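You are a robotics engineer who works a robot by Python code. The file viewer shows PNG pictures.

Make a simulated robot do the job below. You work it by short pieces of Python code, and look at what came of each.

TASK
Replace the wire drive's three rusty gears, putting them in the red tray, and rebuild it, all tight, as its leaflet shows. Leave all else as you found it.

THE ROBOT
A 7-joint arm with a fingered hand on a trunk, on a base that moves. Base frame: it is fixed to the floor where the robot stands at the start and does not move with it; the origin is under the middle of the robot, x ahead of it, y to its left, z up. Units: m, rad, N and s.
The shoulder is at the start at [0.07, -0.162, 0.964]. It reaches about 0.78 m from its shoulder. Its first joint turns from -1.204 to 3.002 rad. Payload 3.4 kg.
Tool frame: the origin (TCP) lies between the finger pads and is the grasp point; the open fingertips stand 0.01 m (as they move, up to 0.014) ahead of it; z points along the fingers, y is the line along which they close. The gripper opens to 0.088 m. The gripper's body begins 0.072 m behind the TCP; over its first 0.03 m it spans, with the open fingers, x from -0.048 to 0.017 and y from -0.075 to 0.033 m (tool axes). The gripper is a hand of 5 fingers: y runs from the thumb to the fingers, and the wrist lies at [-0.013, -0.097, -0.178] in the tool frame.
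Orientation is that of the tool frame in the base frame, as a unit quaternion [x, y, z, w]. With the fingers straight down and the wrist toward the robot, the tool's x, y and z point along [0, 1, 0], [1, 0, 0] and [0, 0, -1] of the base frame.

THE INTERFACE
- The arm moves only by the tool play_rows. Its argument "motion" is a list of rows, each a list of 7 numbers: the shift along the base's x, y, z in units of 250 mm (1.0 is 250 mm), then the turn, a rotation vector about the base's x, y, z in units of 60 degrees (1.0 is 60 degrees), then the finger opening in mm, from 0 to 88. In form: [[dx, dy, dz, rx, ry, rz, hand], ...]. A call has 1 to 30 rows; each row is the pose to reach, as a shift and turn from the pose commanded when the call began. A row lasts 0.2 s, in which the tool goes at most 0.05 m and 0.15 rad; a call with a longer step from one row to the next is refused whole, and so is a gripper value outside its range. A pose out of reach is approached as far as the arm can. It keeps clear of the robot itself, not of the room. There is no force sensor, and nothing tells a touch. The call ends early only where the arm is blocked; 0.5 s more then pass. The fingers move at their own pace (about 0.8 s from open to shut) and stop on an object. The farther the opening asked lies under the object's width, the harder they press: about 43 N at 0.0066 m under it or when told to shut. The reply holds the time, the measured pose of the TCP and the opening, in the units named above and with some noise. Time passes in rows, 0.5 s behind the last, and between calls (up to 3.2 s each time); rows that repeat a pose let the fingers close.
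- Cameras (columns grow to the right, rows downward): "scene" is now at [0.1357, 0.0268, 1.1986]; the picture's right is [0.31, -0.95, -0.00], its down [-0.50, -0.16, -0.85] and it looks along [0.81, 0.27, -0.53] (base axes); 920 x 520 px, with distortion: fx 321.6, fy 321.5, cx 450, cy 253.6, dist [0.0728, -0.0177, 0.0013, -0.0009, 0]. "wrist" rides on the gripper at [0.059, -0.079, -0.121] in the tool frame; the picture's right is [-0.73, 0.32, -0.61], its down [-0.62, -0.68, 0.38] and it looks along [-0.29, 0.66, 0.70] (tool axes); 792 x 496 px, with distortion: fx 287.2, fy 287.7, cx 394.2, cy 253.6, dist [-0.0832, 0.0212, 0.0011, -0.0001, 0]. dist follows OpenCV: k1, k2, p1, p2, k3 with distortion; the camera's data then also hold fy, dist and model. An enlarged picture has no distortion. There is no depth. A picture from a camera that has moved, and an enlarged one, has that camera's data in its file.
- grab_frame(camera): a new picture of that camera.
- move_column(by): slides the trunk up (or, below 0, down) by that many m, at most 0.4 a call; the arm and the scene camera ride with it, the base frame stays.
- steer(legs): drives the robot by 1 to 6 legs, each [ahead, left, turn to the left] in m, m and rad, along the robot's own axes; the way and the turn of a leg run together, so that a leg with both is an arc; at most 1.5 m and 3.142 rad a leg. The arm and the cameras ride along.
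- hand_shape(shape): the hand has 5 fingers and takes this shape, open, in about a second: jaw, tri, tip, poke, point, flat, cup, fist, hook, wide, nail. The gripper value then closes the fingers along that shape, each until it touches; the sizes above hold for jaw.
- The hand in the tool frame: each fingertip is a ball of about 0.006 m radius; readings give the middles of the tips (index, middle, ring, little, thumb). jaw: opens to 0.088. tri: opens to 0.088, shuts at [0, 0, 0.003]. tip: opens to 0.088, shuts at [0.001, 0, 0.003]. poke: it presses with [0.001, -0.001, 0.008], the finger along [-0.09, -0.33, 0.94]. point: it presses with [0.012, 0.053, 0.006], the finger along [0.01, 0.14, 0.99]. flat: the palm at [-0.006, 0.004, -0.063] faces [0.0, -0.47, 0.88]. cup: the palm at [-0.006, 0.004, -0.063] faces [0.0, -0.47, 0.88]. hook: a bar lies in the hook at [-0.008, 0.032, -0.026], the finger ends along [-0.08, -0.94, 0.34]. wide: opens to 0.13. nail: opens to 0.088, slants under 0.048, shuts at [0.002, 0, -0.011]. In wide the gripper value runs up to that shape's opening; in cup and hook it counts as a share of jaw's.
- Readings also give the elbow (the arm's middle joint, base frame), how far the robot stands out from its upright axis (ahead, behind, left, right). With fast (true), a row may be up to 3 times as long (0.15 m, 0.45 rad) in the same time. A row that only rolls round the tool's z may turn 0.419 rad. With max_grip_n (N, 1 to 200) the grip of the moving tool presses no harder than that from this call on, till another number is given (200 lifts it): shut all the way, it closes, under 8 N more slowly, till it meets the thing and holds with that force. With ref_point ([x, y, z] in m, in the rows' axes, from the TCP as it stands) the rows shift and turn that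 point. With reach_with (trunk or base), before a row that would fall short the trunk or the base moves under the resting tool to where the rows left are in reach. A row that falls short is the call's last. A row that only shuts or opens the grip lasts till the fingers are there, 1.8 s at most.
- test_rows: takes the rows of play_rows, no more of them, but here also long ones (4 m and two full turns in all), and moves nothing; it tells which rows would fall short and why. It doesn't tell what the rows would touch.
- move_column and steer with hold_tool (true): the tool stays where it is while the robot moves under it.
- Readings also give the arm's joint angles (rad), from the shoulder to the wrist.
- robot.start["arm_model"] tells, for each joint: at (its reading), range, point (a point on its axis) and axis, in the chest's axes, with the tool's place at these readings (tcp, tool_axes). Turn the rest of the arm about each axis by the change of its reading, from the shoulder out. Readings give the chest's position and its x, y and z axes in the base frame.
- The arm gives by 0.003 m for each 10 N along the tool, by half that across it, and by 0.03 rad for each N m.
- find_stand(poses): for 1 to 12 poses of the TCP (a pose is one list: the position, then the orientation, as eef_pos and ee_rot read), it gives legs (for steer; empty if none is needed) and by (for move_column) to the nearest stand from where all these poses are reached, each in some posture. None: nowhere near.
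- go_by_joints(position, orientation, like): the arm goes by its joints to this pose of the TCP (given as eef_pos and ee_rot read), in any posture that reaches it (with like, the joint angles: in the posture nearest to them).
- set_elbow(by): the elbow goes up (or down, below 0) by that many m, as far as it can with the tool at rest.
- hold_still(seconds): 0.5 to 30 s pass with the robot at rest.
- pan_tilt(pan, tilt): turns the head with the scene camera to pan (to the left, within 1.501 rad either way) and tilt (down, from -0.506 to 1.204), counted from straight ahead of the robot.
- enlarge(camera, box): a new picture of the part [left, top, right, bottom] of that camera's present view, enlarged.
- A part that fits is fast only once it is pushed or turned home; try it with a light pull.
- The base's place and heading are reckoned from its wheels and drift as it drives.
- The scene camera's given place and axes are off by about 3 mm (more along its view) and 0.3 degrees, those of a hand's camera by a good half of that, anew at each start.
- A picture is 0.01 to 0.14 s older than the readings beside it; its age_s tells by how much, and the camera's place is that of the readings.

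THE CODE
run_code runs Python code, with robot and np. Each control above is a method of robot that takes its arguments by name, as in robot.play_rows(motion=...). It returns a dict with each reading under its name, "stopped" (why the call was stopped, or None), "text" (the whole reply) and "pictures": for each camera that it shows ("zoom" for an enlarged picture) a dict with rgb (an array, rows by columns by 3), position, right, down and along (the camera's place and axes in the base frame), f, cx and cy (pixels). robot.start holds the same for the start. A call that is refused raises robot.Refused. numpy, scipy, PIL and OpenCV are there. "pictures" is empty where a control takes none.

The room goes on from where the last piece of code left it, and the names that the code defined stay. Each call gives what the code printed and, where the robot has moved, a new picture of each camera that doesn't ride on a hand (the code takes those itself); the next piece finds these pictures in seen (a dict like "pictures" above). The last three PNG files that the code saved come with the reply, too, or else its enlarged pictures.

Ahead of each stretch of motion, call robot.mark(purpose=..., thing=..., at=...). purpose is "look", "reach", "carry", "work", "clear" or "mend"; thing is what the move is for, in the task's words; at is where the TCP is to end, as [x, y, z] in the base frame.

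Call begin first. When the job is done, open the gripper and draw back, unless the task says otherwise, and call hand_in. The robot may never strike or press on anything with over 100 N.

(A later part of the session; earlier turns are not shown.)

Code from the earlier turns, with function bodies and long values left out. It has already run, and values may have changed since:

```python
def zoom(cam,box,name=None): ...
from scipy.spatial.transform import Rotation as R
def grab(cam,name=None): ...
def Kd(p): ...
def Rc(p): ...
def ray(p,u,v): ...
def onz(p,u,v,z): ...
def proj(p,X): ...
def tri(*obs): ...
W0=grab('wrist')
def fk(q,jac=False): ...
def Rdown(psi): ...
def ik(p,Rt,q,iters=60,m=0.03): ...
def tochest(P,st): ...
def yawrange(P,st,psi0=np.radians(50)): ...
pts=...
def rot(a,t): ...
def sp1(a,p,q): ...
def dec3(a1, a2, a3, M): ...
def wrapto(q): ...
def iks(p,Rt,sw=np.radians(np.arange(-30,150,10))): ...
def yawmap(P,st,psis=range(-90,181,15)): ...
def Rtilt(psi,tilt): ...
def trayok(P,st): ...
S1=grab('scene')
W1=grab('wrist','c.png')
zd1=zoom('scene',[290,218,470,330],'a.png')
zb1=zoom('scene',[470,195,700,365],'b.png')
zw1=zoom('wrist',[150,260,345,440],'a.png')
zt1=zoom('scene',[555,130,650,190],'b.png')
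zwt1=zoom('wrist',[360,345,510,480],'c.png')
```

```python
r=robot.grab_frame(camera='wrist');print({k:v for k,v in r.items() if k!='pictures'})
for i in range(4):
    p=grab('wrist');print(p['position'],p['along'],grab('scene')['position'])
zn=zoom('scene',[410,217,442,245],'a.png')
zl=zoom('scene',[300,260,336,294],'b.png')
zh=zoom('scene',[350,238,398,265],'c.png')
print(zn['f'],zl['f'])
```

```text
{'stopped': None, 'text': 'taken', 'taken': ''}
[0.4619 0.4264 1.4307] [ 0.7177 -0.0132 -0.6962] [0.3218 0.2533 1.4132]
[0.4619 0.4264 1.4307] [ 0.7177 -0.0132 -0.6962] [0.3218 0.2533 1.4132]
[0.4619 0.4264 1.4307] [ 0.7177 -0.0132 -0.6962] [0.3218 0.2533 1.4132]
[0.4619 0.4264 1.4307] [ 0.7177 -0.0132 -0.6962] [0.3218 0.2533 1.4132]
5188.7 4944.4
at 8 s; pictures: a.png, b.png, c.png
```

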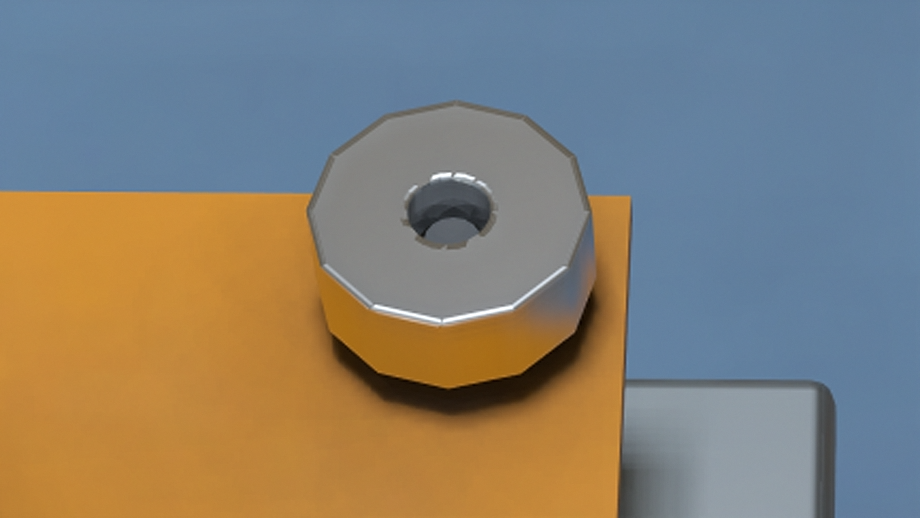

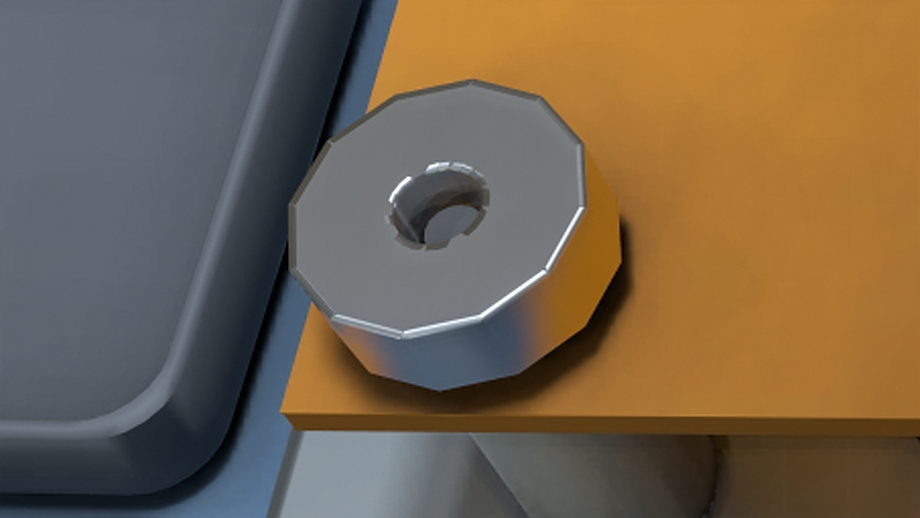

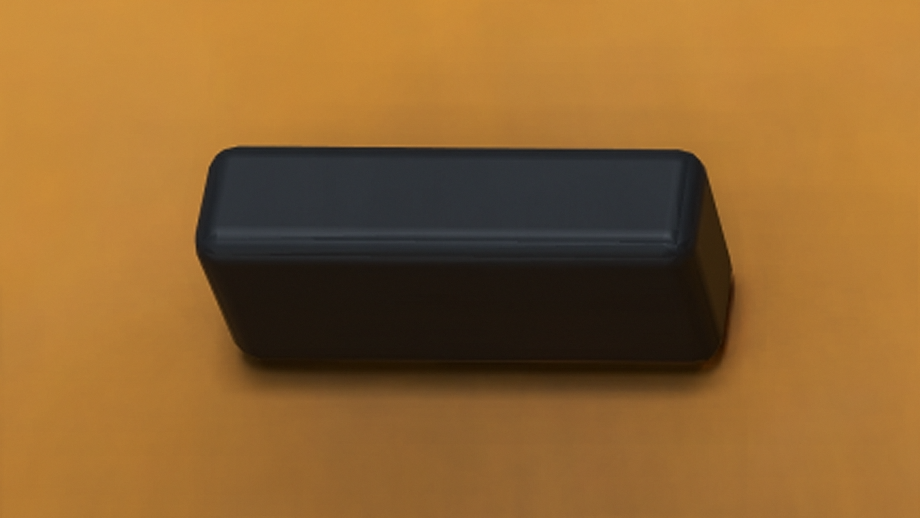

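```python
import pickle
LOG=[]
class St: pass
st=St();st.P=np.array([0.5578,0.4028,1.3102]);st.R=Rdown(0.3977);st.w=88.;st.last=None
def psi_of(Rm): return np.degrees(np.arctan2(Rm[1,1],Rm[0,1]))
def RD(deg): return Rdown(np.radians(deg))
def show(r):
    Rm=R.from_quat(r['ee_rot']).as_matrix();e=R.from_matrix(Rm@st.R.T).as_rotvec()
    print('t',r['time'],'pos',np.array(r['eef_pos']),'err mm',np.round((np.array(r['eef_pos'])-st.P)*1e3,1),'rot err deg',np.round(np.degrees(e),2),'psi %.1f'%psi_of(Rm),'w',r['width'],'stopped',r['stopped'])
    print('   q',r['joint angles'],'chest',r['chest position'])
def torows(poses):
    return [list(map(float,np.r_[(p-st.P)/0.25,R.from_matrix(Rm@st.R.T).as_rotvec()/np.radians(60),w])) for p,Rm,w in poses]
def play(poses,quiet=False,**kw):
    r=None
    for i in range(0,len(poses),30):
        ch=poses[i:i+30]
        r=robot.play_rows(motion=torows(ch),**kw)
        st.P,st.R,st.w=np.array(ch[-1][0],float),ch[-1][1],ch[-1][2];st.last=r
        LOG.append((st.P.copy(),st.R.copy(),st.w,{k:v for k,v in r.items() if k!='pictures'}))
        if r['stopped']:
            print('STOPPED',r['text']);break
    if not quiet: show(r)
    return r
def seg(a,b,step=0.04,rstep=0.13,n=None,ease=False):
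    pa,Ra,wa=a;pb,Rb,wb=b;pa=np.array(pa,float);pb=np.array(pb,float)
    rv=R.from_matrix(Rb@Ra.T).as_rotvec()
    if n is None: n=max(1,int(np.ceil(np.linalg.norm(pb-pa)/step-1e-6)),int(np.ceil(np.linalg.norm(rv)/rstep-1e-6)))
    return [(pa+(pb-pa)*t,R.from_rotvec(rv*t).as_matrix()@Ra,wa+(wb-wa)*t) for t in np.arange(1,n+1)/n]
def cur(): return (st.P.copy(),st.R.copy(),st.w)
def flow(wps,start=None,step=0.04,rstep=0.13,rad=0.03):
    # polyline through wps with rounded corners; turn and opening run along the way
    a=start or cur();P=[np.array(a[0],float)]+[np.array(w[0],float) for w in wps];Rs=[a[1]]+[w[1] for w in wps];Ws=[a[2]]+[w[2] for w in wps]
    n=len(P);L=[max(np.linalg.norm(P[i+1]-P[i]),1e-6) for i in range(n-1)]
    ts=np.linspace(0,n-1,400*(n-1)+1);D=[]
    def lin(t):
        i=min(int(t),n-2);f=t-i;return i,f,P[i]+(P[i+1]-P[i])*f
    rvs=[R.from_matrix(Rs[i+1]@Rs[i].T).as_rotvec() for i in range(n-1)]
    for t in ts:
        i,f,p=lin(t);k=int(round(t))
        if 0<k<n-1:
            r_=min(rad,0.49*L[k-1],0.49*L[k]);s=(t-k)*(L[k] if t>k else L[k-1])
            if abs(s)<r_:
                u=(s/r_+1)/2;A=P[k]+(P[k-1]-P[k])*r_/L[k-1];B=P[k]+(P[k+1]-P[k])*r_/L[k];p=(1-u)**2*A+2*u*(1-u)*P[k]+u*u*B
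        D.append(p)
    D=np.array(D);c=np.maximum(np.linalg.norm(np.diff(D,axis=0),axis=1)/step,np.repeat([np.linalg.norm(v) for v in rvs],400)/400/rstep)+1e-9
    c=np.r_[0,np.cumsum(c)];N=max(1,int(np.ceil(c[-1]-1e-4)));out=[]
    for s in np.arange(1,N+1)/N*c[-1]:
        t=np.interp(s,c,ts);i,f,_=lin(t);p=np.array([np.interp(t,ts,D[:,j]) for j in range(3)])
        out.append((p,R.from_rotvec(rvs[i]*f).as_matrix()@Rs[i],Ws[i]+(Ws[i+1]-Ws[i])*f))
    return out
def test(poses):
    r=robot.test_rows(motion=torows(poses[:30]));print(r['text'])
nutR=np.array([0.6521,0.3447,0.9843]);nutL=np.array([0.5407,0.4913,0.9843])
robot.mark(purpose='reach',thing='right cover nut',at=[0.6521,0.3447,0.981])
r=robot.hand_shape(shape='tri');print(r['text'])
ps=flow([(nutR+[0,0,0.06],RD(8),46)])
test(ps)
Pn=nutR+[0,0,-0.003]
test([(Pn,RD(a),46) for a in range(8,160,10)])
```

```text
time: 8.4
eef_pos: [0.5576, 0.4019, 1.31]
ee_rot: [0.553, 0.833, 0.0, -0.001]
width: 0.0863
shape: tri
fingertips: [[0.0075, 0.0493, 0.0022], [-0.0072, 0.0507, 0.0029], [-0.0215, -0.0045, -0.0426], [-0.0306, -0.0073, -0.0458], [0.0, -0.0496, 0.001]]
joint angles: [2.628, 0.332, -1.789, 1.812, -1.208, 1.41, -1.733]
elbow: [0.5031, 0.093, 1.4704]
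trunk travel left (down, up): [-0.699, 0.241]
robot x, y, heading: [0.2063, 0.2292, 0.396]
stands out: [0.458, 0.261, 0.261, 0.296]
chest position: [0.2041, 0.2239, 1.2136]
chest axes: [[0.922, 0.3872, -0.0004], [-0.3872, 0.922, 0.001], [0.0007, -0.0008, 1.0]]
head pan, tilt: [-0.25, 0.979]
every row is in reach
fingertips at the last pose, as now bent (base frame): [[0.698, 0.359, 1.042], [0.701, 0.345, 1.041], [0.649, 0.324, 1.087], [0.648, 0.314, 1.09], [0.601, 0.338, 1.043]]
would fall short: row 10, 11, 12, 13, 14, 15, 16 (row 10: joint 7 at its end (1 is at the shoulder); short by 0.001 m and 0.227 rad; another posture of the arm reaches the last pose; with reach_with the robot looks for a place from which the rows are in reach)
fingertips at the last pose, as now bent (base frame): [[0.603, 0.357, 0.979], [0.607, 0.371, 0.978], [0.663, 0.363, 1.024], [0.669, 0.372, 1.027], [0.697, 0.327, 0.98]]
at 8 s; pictures: scene
```

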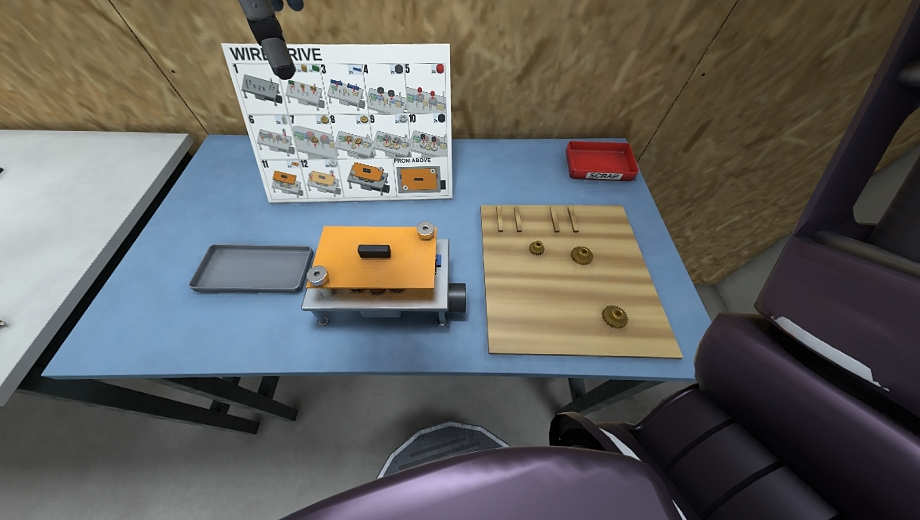

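```python
STAND=(0.2041,0.2239,0.3977,0.2496)
def yawmap2(P,sg,psis=range(-90,181,15)):
    p=tochest(P,STAND);s=''
    for a in psis:
        o=[x for x in iks(p,Rdown(np.radians(a)-STAND[2])) if x[2][5]*sg>0]
        m=max([x[0] for x in o],default=-1)
        s+='.' if m<0 else str(min(9,int(m*10)))
    return s
print('        ',''.join('|' if a%90==0 else ' ' for a in range(-90,181,15)))
for k,P in pts.items(): print('  %6s'%k,yawmap2(P,1),yawmap2(P,-1))
for k in ('nutR','nutL','gear'):
  for sg in (1,-1):
    print(k,sg)
    for a in range(-30,181,30):
        o=[x for x in iks(tochest(pts[k],STAND),Rdown(np.radians(a)-STAND[2])) if x[2][5]*sg>0]
        if o: b=max(o,key=lambda x:x[0]);print('   ',a,round(b[0],2),round(b[1]),np.round(b[2],2),'sw',round(min(x[1] for x in o)),round(max(x[1] for x in o)))
```

```text
|     |     |     |
    nutL .....01123445046431 .....01123445666421
    nutR ...0111233330554310 ...0111233345654210
    gear ..00112123334155432 ...0112123334565431
   bgear 00.0.01123456653210 ...0001123456543210
   stick 001123354276420.... 00112356887542.....
   cover 0......011234553221 0.....0011234553221
nutR 1
    -30 0.14 140 [ 2.08  0.1  -2.38  1.96 -1.67  1.28 -0.48] sw 140 140
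    0 0.17 130 [ 2.02  0.32 -2.31  2.14 -2.09  1.24 -0.8 ] sw 120 140
    30 0.3 120 [ 1.94  0.57 -2.24  2.21 -2.34  1.05 -1.33] sw 90 140
    60 0.38 90 [ 1.42  0.85 -1.59  2.14 -2.17  1.01 -2.35] sw 60 130
    90 0.09 130 [ 2.06  0.61 -2.48  1.95 -1.12  0.25  2.84] sw 60 130
    120 0.53 110 [ 1.75  0.7  -2.04  1.71 -0.87  0.8   2.07] sw 70 130
    150 0.31 120 [ 1.81  0.5  -2.18  1.47 -0.55  1.11  1.42] sw 90 140
    180 0.07 140 [ 1.91  0.22 -2.48  1.27 -0.32  1.34  0.83] sw 130 140
nutR -1
    -30 0.14 140 [ 2.08  0.1  -2.38  1.96  1.47 -1.28  2.66] sw 140 140
    0 0.17 130 [ 2.02  0.32 -2.31  2.14  1.06 -1.24  2.34] sw 120 140
    30 0.3 120 [ 1.94  0.57 -2.24  2.21  0.8  -1.05  1.82] sw 90 140
    60 0.38 90 [ 1.42  0.85 -1.59  2.14  0.97 -1.01  0.79] sw 60 130
    90 0.56 100 [ 1.62  0.84 -1.83  1.95  1.57 -0.7  -0.08] sw 60 130
    120 0.53 110 [ 1.75  0.7  -2.04  1.71  2.27 -0.8  -1.07] sw 70 130
    150 0.28 120 [ 1.81  0.5  -2.18  1.47  2.59 -1.11 -1.72] sw 90 130
    180 0.04 140 [ 1.91  0.22 -2.48  1.27  2.82 -1.34 -2.31] sw 130 140
nutL 1
    0 0.11 140 [ 2.07 -0.29 -2.19  1.83 -1.7   1.23 -0.65] sw 130 140
    30 0.27 130 [ 1.98 -0.08 -2.14  2.   -2.09  1.14 -0.98] sw 110 140
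    60 0.47 120 [ 1.87  0.13 -2.08  2.05 -2.28  0.91 -1.52] sw 80 140
    90 0.56 110 [ 1.74  0.28 -1.96  1.95 -2.    0.65 -2.4 ] sw 60 140
    120 0.45 120 [ 1.83  0.21 -2.11  1.74 -0.98  0.47  2.55] sw 60 140
    150 0.48 120 [ 1.78  0.11 -2.09  1.46 -0.56  0.86  1.74] sw 70 140
    180 0.2 140 [ 1.87 -0.16 -2.36  1.18 -0.18  1.22  1.08] sw 110 140
nutL -1
    0 0.11 140 [ 2.07 -0.29 -2.19  1.83  1.44 -1.23  2.49] sw 130 140
    30 0.27 130 [ 1.98 -0.08 -2.14  2.    1.05 -1.14  2.16] sw 110 140
    60 0.47 120 [ 1.87  0.13 -2.08  2.05  0.86 -0.91  1.63] sw 80 140
    90 0.56 100 [ 1.61  0.33 -1.81  1.95  1.14 -0.79  0.65] sw 60 140
    120 0.68 100 [ 1.6   0.3  -1.8   1.74  1.8  -0.74 -0.39] sw 60 130
    150 0.47 110 [ 1.69  0.15 -1.94  1.46  2.38 -0.94 -1.27] sw 70 130
    180 0.12 120 [ 1.73 -0.06 -2.07  1.18  2.61 -1.29 -1.86] sw 110 130
gear 1
    -30 0.1 140 [ 1.97 -0.2  -2.32  1.85 -1.57  1.31 -0.3 ] sw 140 140
    0 0.21 140 [ 2.   -0.11 -2.35  2.07 -1.97  1.2  -0.49] sw 130 140
    30 0.26 130 [ 1.91  0.14 -2.31  2.19 -2.38  1.14 -0.89] sw 110 140
    60 0.32 100 [ 1.52  0.53 -1.9   2.19 -2.46  1.05 -1.84] sw 70 140
    90 0.46 110 [ 1.67  0.55 -2.06  2.06 -2.09  0.56 -2.53] sw 70 140
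    120 0.52 110 [ 1.66  0.51 -2.03  1.84 -1.19  0.58  2.48] sw 60 140
    150 0.48 110 [ 1.63  0.39 -2.    1.6  -0.82  0.93  1.74] sw 70 140
    180 0.26 130 [ 1.78  0.12 -2.29  1.38 -0.45  1.16  1.09] sw 100 140
gear -1
    -30 0.1 140 [ 1.97 -0.2  -2.32  1.85  1.57 -1.31  2.84] sw 140 140
    0 0.21 140 [ 2.   -0.11 -2.35  2.07  1.17 -1.2   2.65] sw 130 140
    30 0.26 130 [ 1.91  0.14 -2.31  2.19  0.76 -1.14  2.25] sw 110 140
    60 0.32 100 [ 1.52  0.53 -1.9   2.19  0.68 -1.05  1.31] sw 70 140
    90 0.46 90 [ 1.36  0.63 -1.67  2.06  1.09 -0.84  0.37] sw 50 140
    120 0.67 100 [ 1.52  0.56 -1.84  1.84  1.8  -0.72 -0.59] sw 60 130
    150 0.48 110 [ 1.63  0.39 -2.    1.6   2.32 -0.93 -1.4 ] sw 70 130
    180 0.19 120 [ 1.7   0.18 -2.14  1.38  2.52 -1.22 -1.94] sw 100 130
at 8 s; pictures: none, as the robot has not moved
```

```python
print('leaflet', onz(S1,270,203,0.843),onz(S1,453,198,0.843),tri((S1,222,43),(W1,338,80)))
def fkw(q,stand=None):
    bx,by,h,tr=stand or STAND;p,Rt,J,ps=fk(q,True);Rz=R.from_euler('z',h).as_matrix();o=np.array([bx,by,0.964+tr])
    return Rz@p+o,Rz@Rt,ps@Rz.T+o
qa=np.array([2.628,0.332,-1.789,1.812,-1.208,1.41,-1.733])
Pend=np.array([0.64,0.35,1.13])
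o=[x for x in iks(tochest(Pend,STAND),RD(8-np.degrees(STAND[2])),np.radians(np.arange(100,170,5))) if x[2][5]<0]
b=max(o,key=lambda x:x[0]);print(b);qb=b[2]
for t in np.linspace(0,1,11):
    p,Rt,ps=fkw(qa+(qb-qa)*t);print(round(t,1),p,'cam',p+Rt@[0.059,-0.079,-0.121],'elbow',ps[3])
```

```text
leaflet [0.7796 0.7457 0.843 ] [0.8607 0.3264 0.843 ] (array([0.9182, 0.7632, 1.1162]), [0.0003, 0.0003])
(np.float64(0.2891398839821133), np.float64(135.0), array([ 2.4584,  0.385 , -2.2328,  2.1555,  1.4886, -1.1246,  1.9179]))
0.0 [0.5555 0.4033 1.311 ] cam [0.4598 0.4271 1.432 ] elbow [0.5006 0.0937 1.4731]
0.1 [0.5024 0.442  1.2888] cam [0.4707 0.4431 1.4416] elbow [0.5061 0.094  1.4695]
0.2 [0.4627 0.4773 1.2934] cam [0.5013 0.4477 1.4417] elbow [0.5115 0.0942 1.4656]
0.3 [0.4505 0.5081 1.312 ] cam [0.539  0.4392 1.4205] elbow [0.5169 0.0943 1.4617]
0.4 [0.4683 0.5309 1.3279] cam [0.5647 0.4194 1.3792] elbow [0.5221 0.0943 1.4577]
0.5 [0.5081 0.5408 1.328 ] cam [0.5657 0.3958 1.3315] elbow [0.5273 0.0942 1.4536]
0.6 [0.5562 0.5343 1.3074] cam [0.5447 0.3791 1.2943] elbow [0.5323 0.094  1.4493]
0.7 [0.5999 0.5103 1.2693] cam [0.5187 0.3772 1.276 ] elbow [0.5372 0.0938 1.445 ]
0.8 [0.6306 0.4701 1.2212] cam [0.5076 0.3881 1.2714] elbow [0.5421 0.0934 1.4405]
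0.9 [0.6444 0.4158 1.172 ] cam [0.5213 0.4001 1.2666] elbow [0.5468 0.093  1.436 ]
1.0 [0.6399 0.3499 1.13  ] cam [0.5535 0.3973 1.251 ] elbow [0.5514 0.0925 1.4314]
at 8 s; pictures: none, as the robot has not moved
```

```python
robot.mark(purpose='reach',thing='right cover nut',at=[0.6521,0.3447,0.981])
Pend=np.array([0.648,0.346,1.085])
o=[x for x in iks(tochest(Pend,STAND),RD(8-np.degrees(STAND[2])),np.radians(np.arange(100,170,5))) if x[2][5]<0]
qb=max(o,key=lambda x:x[0])[2];print(qb)
r=robot.go_by_joints(position=list(Pend),orientation=list(R.from_matrix(RD(8)).as_quat()),like=list(qb));print(r['text'])
st.P=Pend.copy();st.R=RD(8);st.w=88;st.last=r;show(r)
W2=grab('wrist','a.png')
def box(cam_p,X,half):
    u,v=proj(cam_p,X);return [u-half*1.6,v-half,u+half*1.6,v+half]
def zat(cam,X,half,name=None):
    p=grab(cam);b=box(p,X,half);H,Wd=p['rgb'].shape[:2]
    b=[max(0,b[0]),max(0,b[1]),min(Wd,b[2]),min(H,b[3])]
    z=zoom(cam,[float(x) for x in b],name);z['P']=st.P.copy();z['R']=st.R.copy();return z
zw2=zat('wrist',nutR,45,'b.png')
print(proj(zw2,nutR))
```

```text
[ 2.3592  0.3728 -2.2954  2.1868  1.3277 -1.095   2.0359]
time: 13.1
eef_pos: [0.6479, 0.3461, 1.0851]
ee_rot: [0.654, 0.756, 0.001, 0.001]
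width: 0.0863
shape: tri
fingertips: [[0.0075, 0.0493, 0.0022], [-0.0072, 0.0507, 0.0029], [-0.0207, -0.0055, -0.0459], [-0.0299, -0.0067, -0.0513], [0.0, -0.0496, 0.001]]
joint angles: [2.334, 0.393, -2.257, 2.192, 1.318, -1.134, 2.03]
elbow: [0.5777, 0.0998, 1.4014]
trunk travel left (down, up): [-0.699, 0.241]
robot x, y, heading: [0.2063, 0.2292, 0.396]
stands out: [0.518, 0.261, 0.261, 0.331]
chest position: [0.2045, 0.2239, 1.2135]
chest axes: [[0.922, 0.3872, -0.0007], [-0.3872, 0.922, 0.0012], [0.0011, -0.0008, 1.0]]
head pan, tilt: [-0.25, 0.979]
t 13.1 pos [0.6479 0.3461 1.0851] err mm [-0.1  0.1  0.1] rot err deg [ 0.01 -0.16  0.28] psi 8.3 w 0.0863 stopped None
   q [2.334, 0.393, -2.257, 2.192, 1.318, -1.134, 2.03] chest [0.2045, 0.2239, 1.2135]
[405.9553 241.8983]
at 13 s; pictures: scene, a.png, b.png
```

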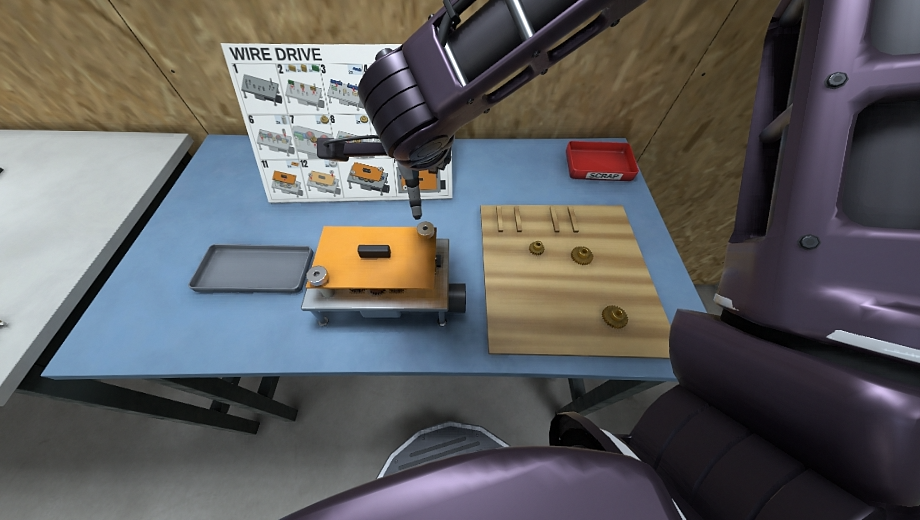

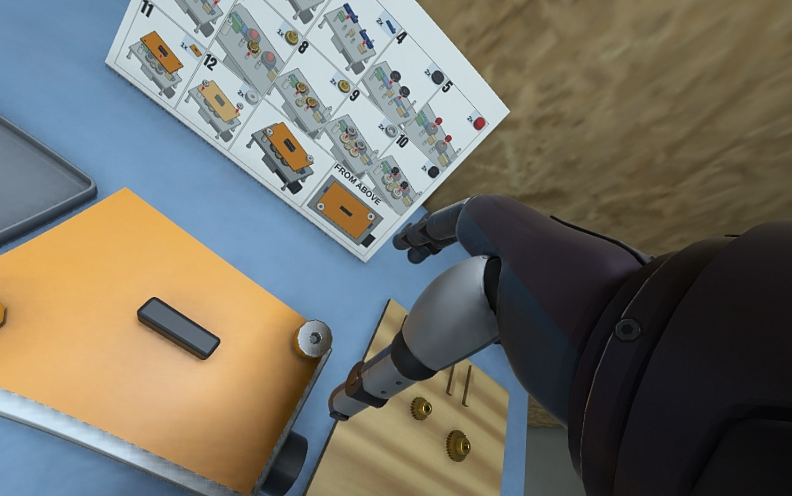

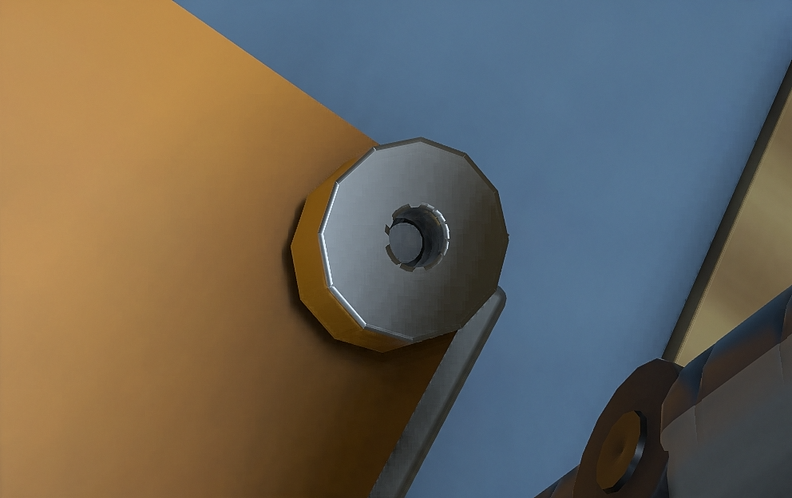

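```python
from scipy.optimize import least_squares
vs=[(456,100),(528,115),(577,153),(592,211),(570,267),(516,308),(441,326),(371,308),(321,267),(307,210),(330,154),(385,115)]
vw=[(420,137),(467,152),(498,189),(509,235),(497,288),(458,329),(410,343),(363,328),(329,288),(318,233),(335,182),(374,147)]
def fitc(p,uv,z):
    X=np.array([onz(p,u,v,z) for u,v in uv])[:,:2];c0=X.mean(0)
    s=least_squares(lambda c:np.linalg.norm(X-c[:2],axis=1)-c[2],np.r_[c0,0.01]);return s.x,np.abs(s.fun).max(),X
for z in (0.982,0.9843,0.9865):
    a=fitc(zn,vs,z);b=fitc(zw2,vw,z);print(z,a[0]*1e3,b[0]*1e3,a[1],b[1])
print(np.degrees(np.arctan2(*(a[2]-a[0][:2]).T[::-1]))%30)
zf=zat('wrist',st.P,110,'a.png')
tips=np.array(st.last['fingertips'])@R.from_quat(st.last['ee_rot']).as_matrix().T+np.array(st.last['eef_pos'])
print(proj(zf,tips))
```

```text
0.982 [653.6786 345.2909  15.1139] [654.7789 343.3117  15.253 ] 0.00022665776411016567 0.0001782890573448232
0.9843 [651.9084 344.8002  15.0333] [653.8329 343.8194  15.0971] 0.00022544878247708101 0.00017646735639711975
0.9865 [650.2151 344.3309  14.9562] [652.9281 344.305   14.9481] 0.00022429236527453725 0.00017472485985270923
[8.2999 7.3136 8.8054 8.0343 8.0988 8.3782 7.4947 7.8581 8.2659 8.2435
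 8.1483 8.3825]
[[432.6439  96.6677]
 [466.8147 124.6165]
 [595.8171 266.3223]
 [646.7693 291.2155]
 [307.2203 446.4753]]
at 13 s; pictures: a.png
```

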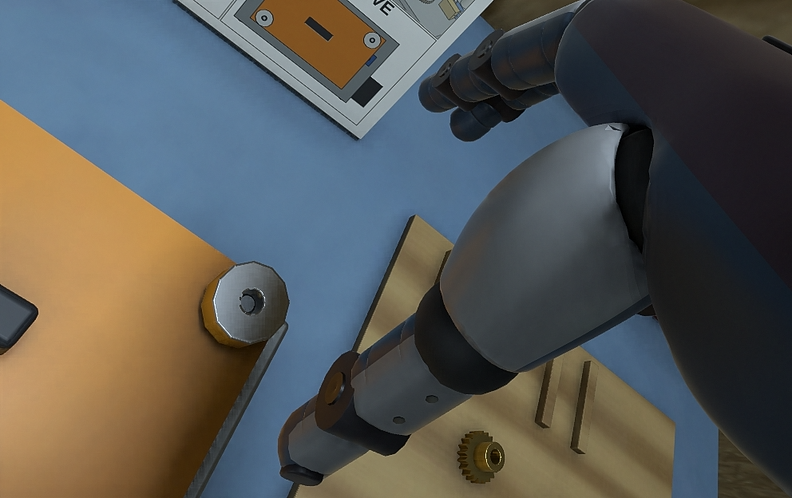

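```python
nutR=np.array([0.6533,0.3440,0.9845])
G=nutR+[0,0,-0.003]
ps=flow([(G+[0,0,0.03],RD(-6.8),46),(G,RD(-6.8),44)],step=0.025)
test(ps+[(G,RD(a),44) for a in np.arange(3.2,150,10)])
play(ps)
zg=zat('wrist',nutR,60,'a.png');print(proj(zg,nutR))
zs_=zat('scene',nutR,24,'b.png')
print(st.last['fingertips'])
```

```text
every row is in reach
fingertips at the last pose, as now bent (base frame): [[0.61, 0.368, 0.979], [0.617, 0.38, 0.978], [0.671, 0.357, 1.027], [0.677, 0.364, 1.033], [0.693, 0.314, 0.98]]
t 14.5 pos [0.6529 0.3465 0.9805] err mm [-0.4  2.5 -1. ] rot err deg [-0.01 -0.16 -0.09] psi -6.9 w 0.0373 stopped None
   q [2.063, 0.232, -2.356, 2.11, 1.159, -1.23, 2.45] chest [0.2045, 0.2241, 1.214]
[396.0999 245.0119]
[[0.0069, 0.0231, 0.0037], [-0.0073, 0.024, 0.0022], [-0.0212, -0.0057, -0.0476], [-0.0308, -0.0053, -0.0526], [0.0008, -0.0208, 0.002]]
at 15 s; pictures: scene, a.png, b.png
```

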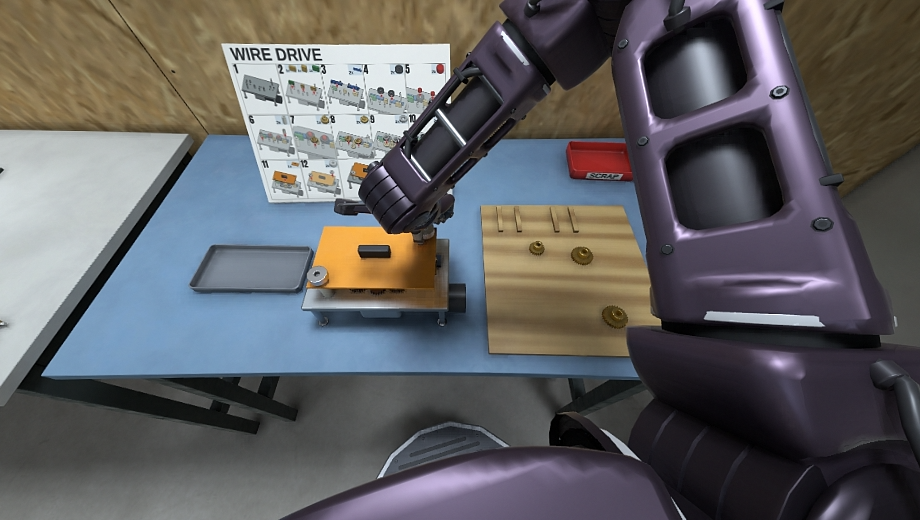

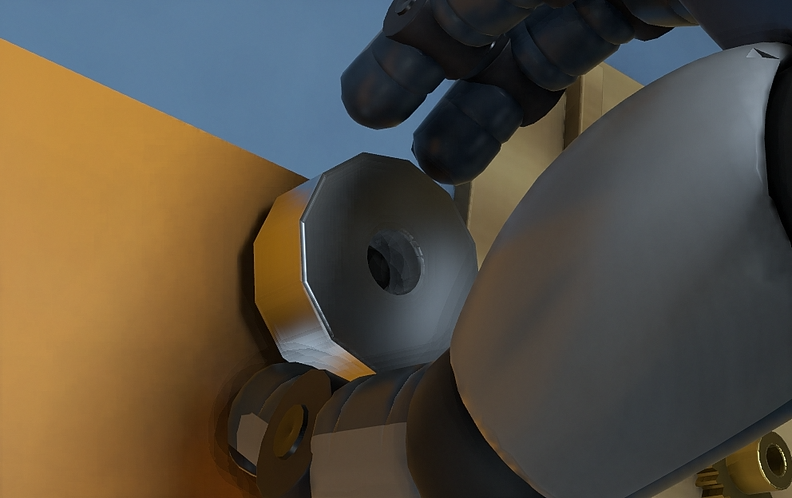

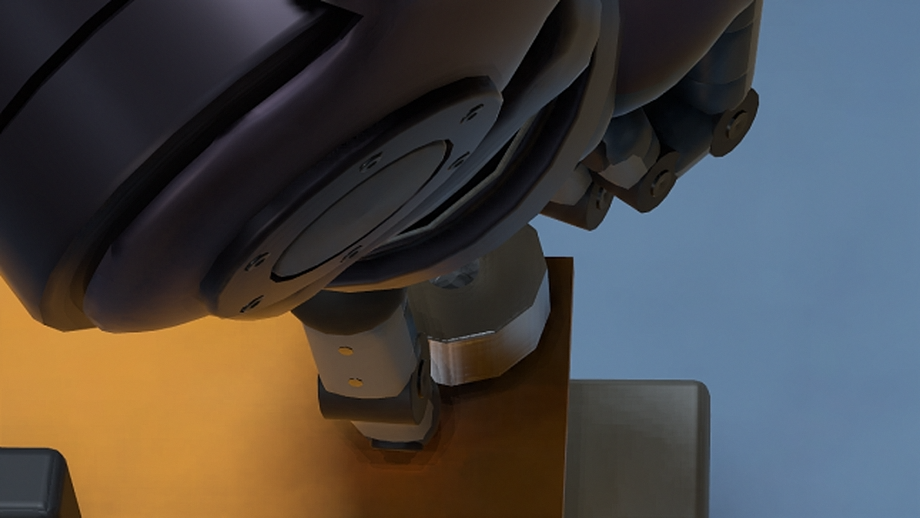

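```python
Rt0=R.from_quat(robot.start['ee_rot']).as_matrix()
CR=RD(0).T@Rc(W0).T  # camera axes in tool (cols)
print(CR.T)
CR=R.from_matrix(CR).as_matrix();CP=np.array([0.059,-0.079,-0.121])
def tcp_from_cam(p=None):
    p=p or grab('wrist');Rt=Rc(p).T@CR.T;return np.array(p['position'])-Rt@CP,Rt
for p in (W0,W1,W2,grab('wrist')):
    a,b=tcp_from_cam(p);print(a,psi_of(b),b[:,2])
print(st.P)
vg=[(363,152),(319,176),(300,223),(302,287),(330,340),(410,160),(452,194),(476,243)]
for z in (0.9825,0.9835,0.9845,0.9855):print(z,fitc(zg,vg,z)[:2])
```

```text
[[-0.727   0.3227 -0.606 ]
 [-0.6223 -0.6827  0.383 ]
 [-0.2901  0.6556  0.6972]]
[0.3944 0.0282 1.0602] 0.0014825342670091546 [ 0. -0. -1.]
[0.5578 0.4026 1.3098] 22.857536967289743 [ 0.0013 -0.0008 -0.9999]
[0.6493 0.3463 1.0863] 8.40662841123604 [ 0.0025  0.0014 -1.    ]
[0.6523 0.3454 0.9806] -6.843183524351948 [ 0.0051  0.0002 -1.    ]
[0.6533 0.344  0.9815]
0.9825 (array([0.6522, 0.3422, 0.0154]), np.float64(0.00019913479474035524))
0.9835 (array([0.6516, 0.3428, 0.0153]), np.float64(0.00019745716364943065))
0.9845 (array([0.651 , 0.3434, 0.0151]), np.float64(0.00019577953255289424))
0.9855 (array([0.6504, 0.344 , 0.015 ]), np.float64(0.00019410190145913164))
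at 15 s; pictures: none, as the robot has not moved
```

```python
nutR=np.array([0.6523,0.3432,0.9845]);G=nutR+[0,0,-0.0025]
robot.mark(purpose='work',thing='right cover nut',at=list(G))
r=play([(G,RD(-6.8),36),(G,RD(-6.8),0)],max_grip_n=35)
print(r['fingertips'])
zg=zat('wrist',nutR,60,'a.png');print(proj(zg,nutR))
def tipsw(r):
    a,b=tcp_from_cam();return np.array(r['fingertips'])@b.T+a
print(proj(zg,tipsw(r)),tcp_from_cam()[0])
```

```text
t 16.6 pos [0.6525 0.343  0.9821] err mm [ 0.2 -0.2  0.1] rot err deg [ 0.09  0.08 -0.01] psi -6.8 w 0.0188 stopped None
   q [2.066, 0.239, -2.356, 2.117, 1.161, -1.23, 2.449] chest [0.2063, 0.2229, 1.2127]
[[0.0055, 0.0152, 0.0036], [-0.0092, 0.0126, 0.0018], [-0.0212, -0.0058, -0.0506], [-0.0296, -0.0064, -0.0559], [0.0046, -0.0187, 0.0022]]
[396.8324 244.7568]
[[378.3251 145.1188]
 [455.3651 215.9257]
 [800.7376 286.3299]
 [895.1852 325.184 ]
 [293.6666 354.5861]] [0.6527 0.3432 0.9817]
at 17 s; pictures: scene, a.png
```

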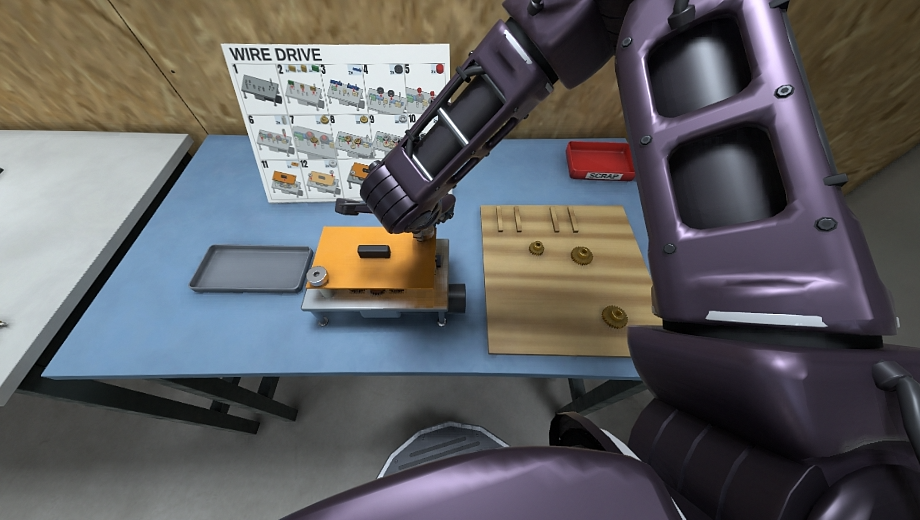

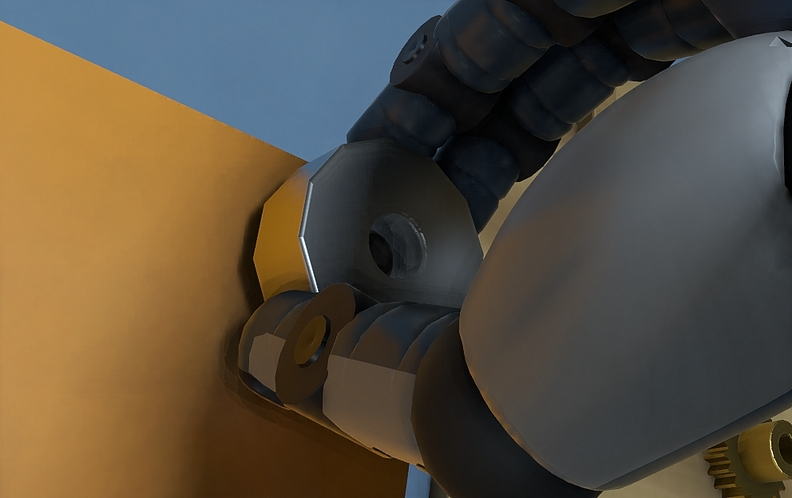

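```python
def turn(P0,P1,a0,a1,w,step=8.):
    n=max(1,int(np.ceil(abs(a1-a0)/step-1e-6)));P0=np.array(P0);P1=np.array(P1)
    return [(P0+(P1-P0)*t,RD(a0+(a1-a0)*t),w) for t in np.arange(1,n+1)/n]
r=play(turn(G,G+[0,0,0.0002],-6.8,38.2,0))
print(r['fingertips'])
zg1=zat('wrist',nutR,60,'a.png');print(proj(zg1,nutR))
zd2=zoom('scene',[290,218,470,330],'b.png')
```

```text
t 18.3 pos [0.6519 0.3451 0.9821] err mm [-0.4  1.9 -0.1] rot err deg [0.26 0.   0.21] psi 38.4 w 0.0165 stopped None
   q [1.963, 0.609, -2.26, 2.217, 0.787, -0.934, 1.677] chest [0.206, 0.2254, 1.2128]
[[0.0096, 0.0121, 0.0031], [-0.0086, 0.013, 0.0024], [-0.0211, -0.0037, -0.0549], [-0.0312, -0.0051, -0.0592], [0.0063, -0.0165, 0.0021]]
[396.8706 244.5088]
at 18 s; pictures: scene, a.png, b.png
```

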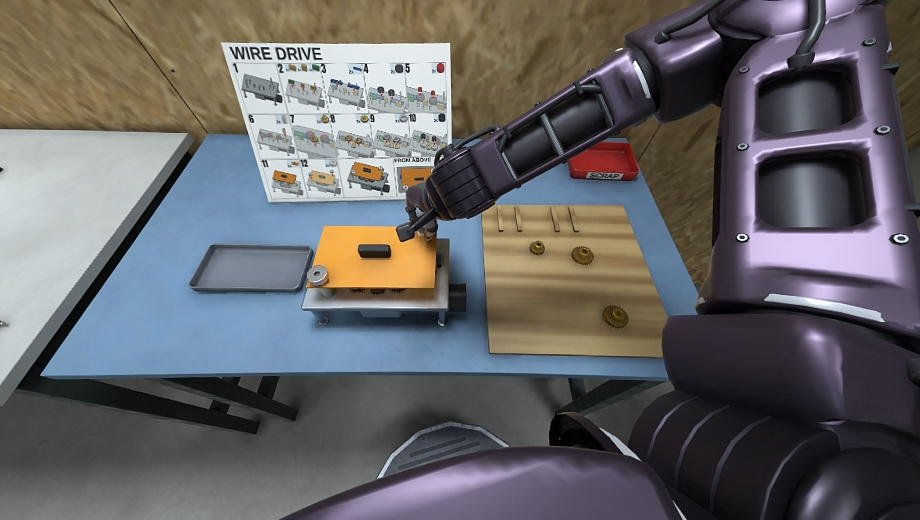

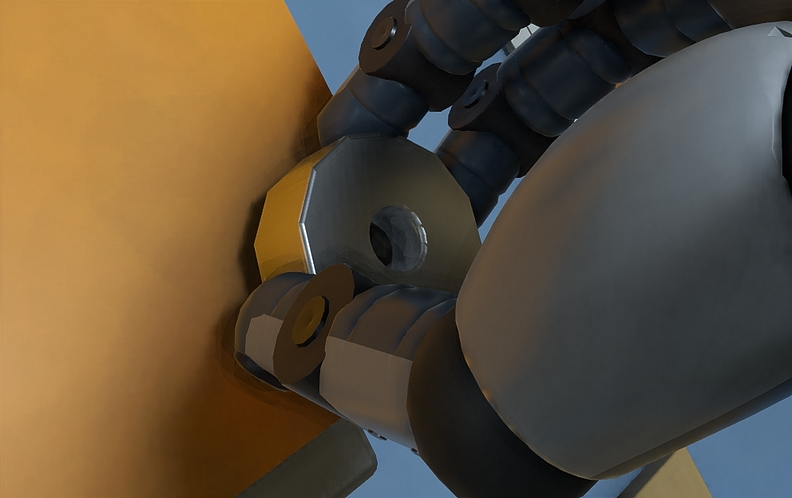

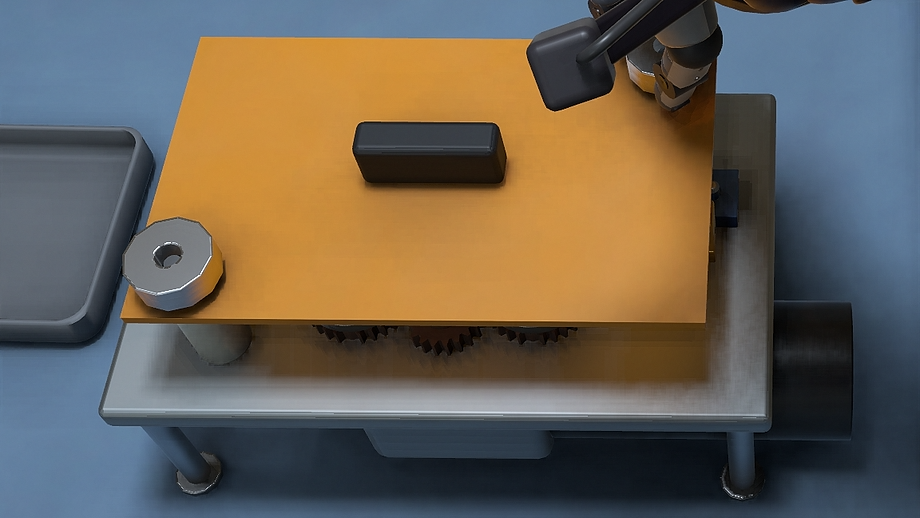

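```python
r=play(turn(G+[0,0,0.0002],G+[0,0,0.0008],38.2,143.2,0),max_grip_n=15)
print(r['fingertips'])
zg2=zat('wrist',nutR,60,'a.png');print(proj(zg2,nutR))
zn2=zoom('scene',[410,217,442,245],'b.png')
```

```text
t 21.5 pos [0.6492 0.3438 0.9844] err mm [-3.1  0.6  1.6] rot err deg [ 0.2   0.36 -0.12] psi 143.1 w 0.02 stopped None
   q [1.614, 0.63, -1.827, 1.538, 2.278, -1.168, -1.414] chest [0.2049, 0.2228, 1.2133]
[[0.0075, 0.0145, 0.0031], [-0.0069, 0.0162, 0.0039], [-0.0203, -0.0023, -0.0559], [-0.0312, -0.0051, -0.0592], [-0.0001, -0.0183, 0.0023]]
[396.724  244.5336]
at 22 s; pictures: scene, a.png, b.png
```

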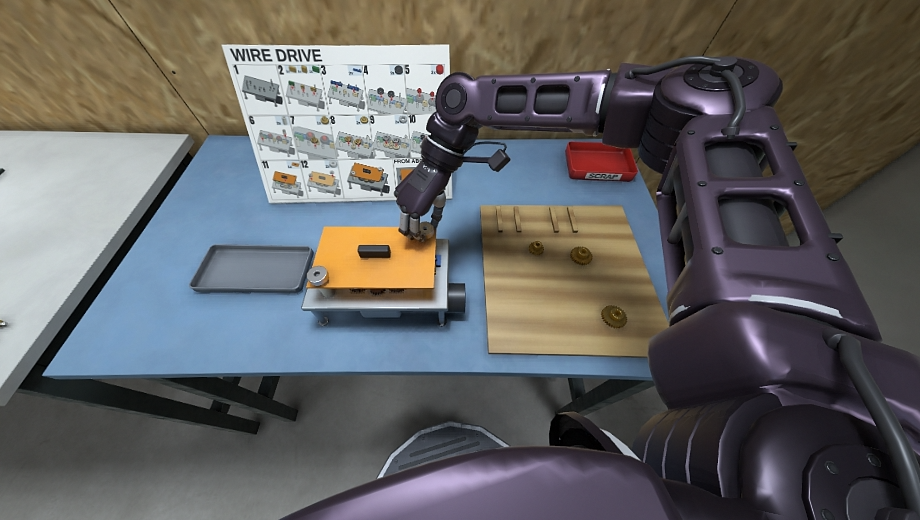

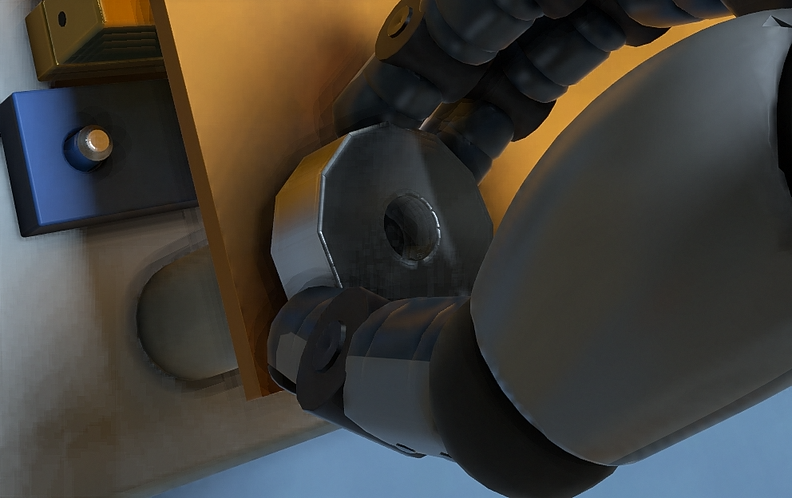

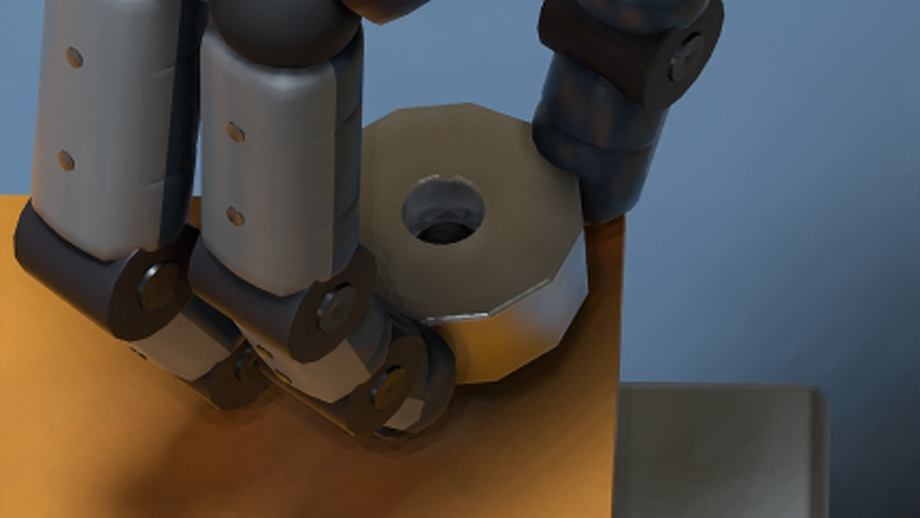

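```python
def stroke(Pg,a0,a1,dz,wopen=47,force=15,back=15.,fw=8.,quiet=False):
    a=psi_of(st.R);Pg=np.array(Pg,float)
    if a<-100:a+=360
    ps=[(st.P.copy(),st.R.copy(),wopen)]+turn(st.P,st.P,a,a0,wopen,back)+[(Pg,RD(a0),wopen-8),(Pg,RD(a0),0)]
    play(ps,quiet=True,max_grip_n=force)
    if st.last['stopped']: return st.last
    w0=st.last['width'];t0=st.last['fingertips']
    r=play(turn(Pg,Pg+[0,0,dz],a0,a1,0,fw),quiet=quiet)
    if not quiet: print('   grip',w0,[t0[i] for i in (0,1,4)],'->',[r['fingertips'][i] for i in (0,1,4)])
    return r
r=stroke(G+[0,0,0.0008],0,143.2,0.0012)
zg2=zat('wrist',nutR,60,'a.png');print(proj(zg2,nutR))
zn3=zoom('scene',[410,217,442,245],'b.png')
```

```text
t 31.4 pos [0.6507 0.3442 0.9844] err mm [-1.6  1.   0.4] rot err deg [ 0.15 -0.05  0.19] psi 143.4 w 0.02 stopped None
   q [1.627, 0.627, -1.834, 1.539, 2.281, -1.168, -1.419] chest [0.2061, 0.2228, 1.2127]
   grip 0.0202 [[0.0074, 0.0148, 0.0035], [-0.0079, 0.0151, 0.0026], [0.0009, -0.0188, 0.0021]] -> [[0.0074, 0.0148, 0.0035], [-0.0077, 0.0158, 0.0041], [-0.0006, -0.0172, 0.0019]]
[397.4685 244.18  ]
at 31 s; pictures: scene, a.png, b.png
```

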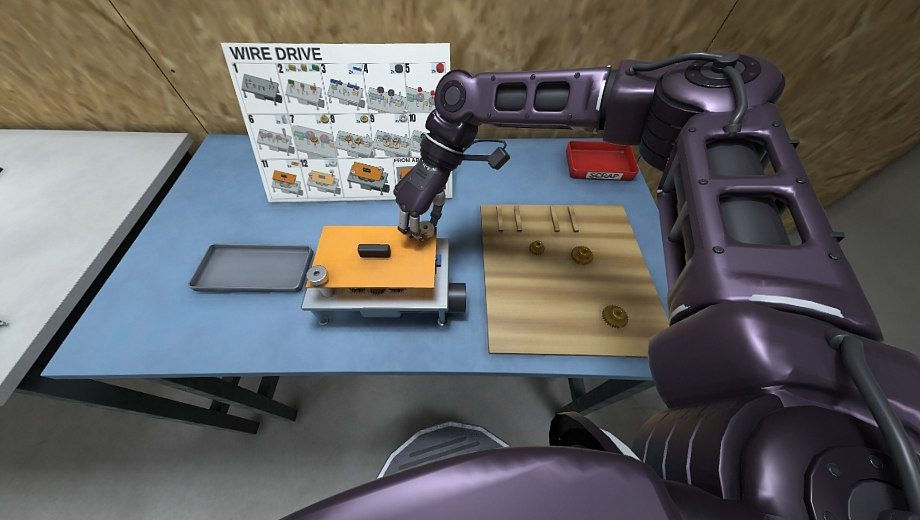

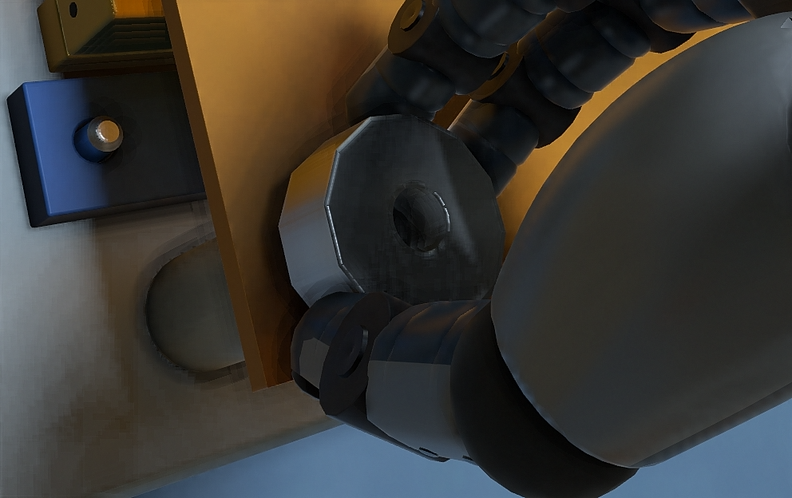

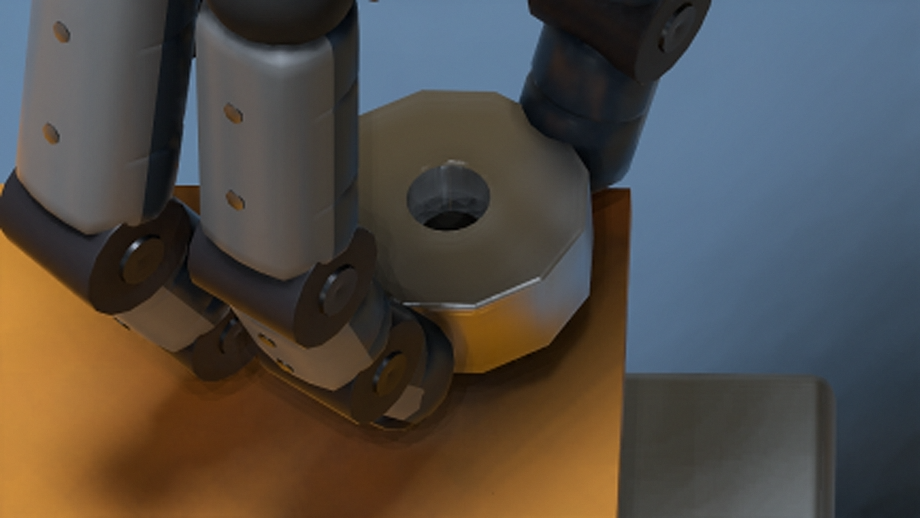

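```python
test(turn(st.P,st.P,143.2,-25,47,15)+turn(st.P,st.P,-25,165,47,12))
```

```text
every row is in reach
fingertips at the last pose, as now bent (base frame): [[0.636, 0.339, 0.981], [0.639, 0.355, 0.98], [0.662, 0.362, 1.038], [0.665, 0.372, 1.043], [0.67, 0.339, 0.982]]
at 31 s; pictures: scene
```

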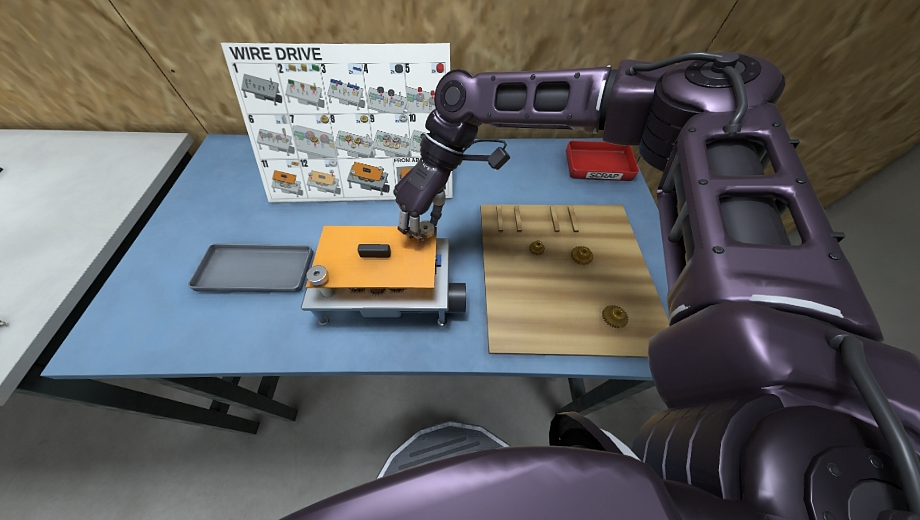

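```python
r=stroke(G+[0,0,0.0005],-20,160,0.0025,back=18)
zg2=zat('wrist',nutR,60,'a.png')
zn3=zoom('scene',[410,217,442,245],'b.png')
```

```text
t 42.0 pos [0.6506 0.3456 0.984 ] err mm [-1.7  2.4 -1. ] rot err deg [ 0.35  0.1  -0.04] psi 160.0 w 0.0176 stopped None
   q [1.642, 0.525, -1.873, 1.412, 2.346, -1.344, -1.696] chest [0.2062, 0.2258, 1.2125]
   grip 0.0184 [[0.0077, 0.0133, 0.0032], [-0.007, 0.0135, 0.0031], [-0.0005, -0.0213, 0.0022]] -> [[0.0063, 0.0155, 0.004], [-0.0063, 0.0142, 0.0029], [0.0001, -0.017, 0.0016]]
at 42 s; pictures: scene, a.png, b.png
```

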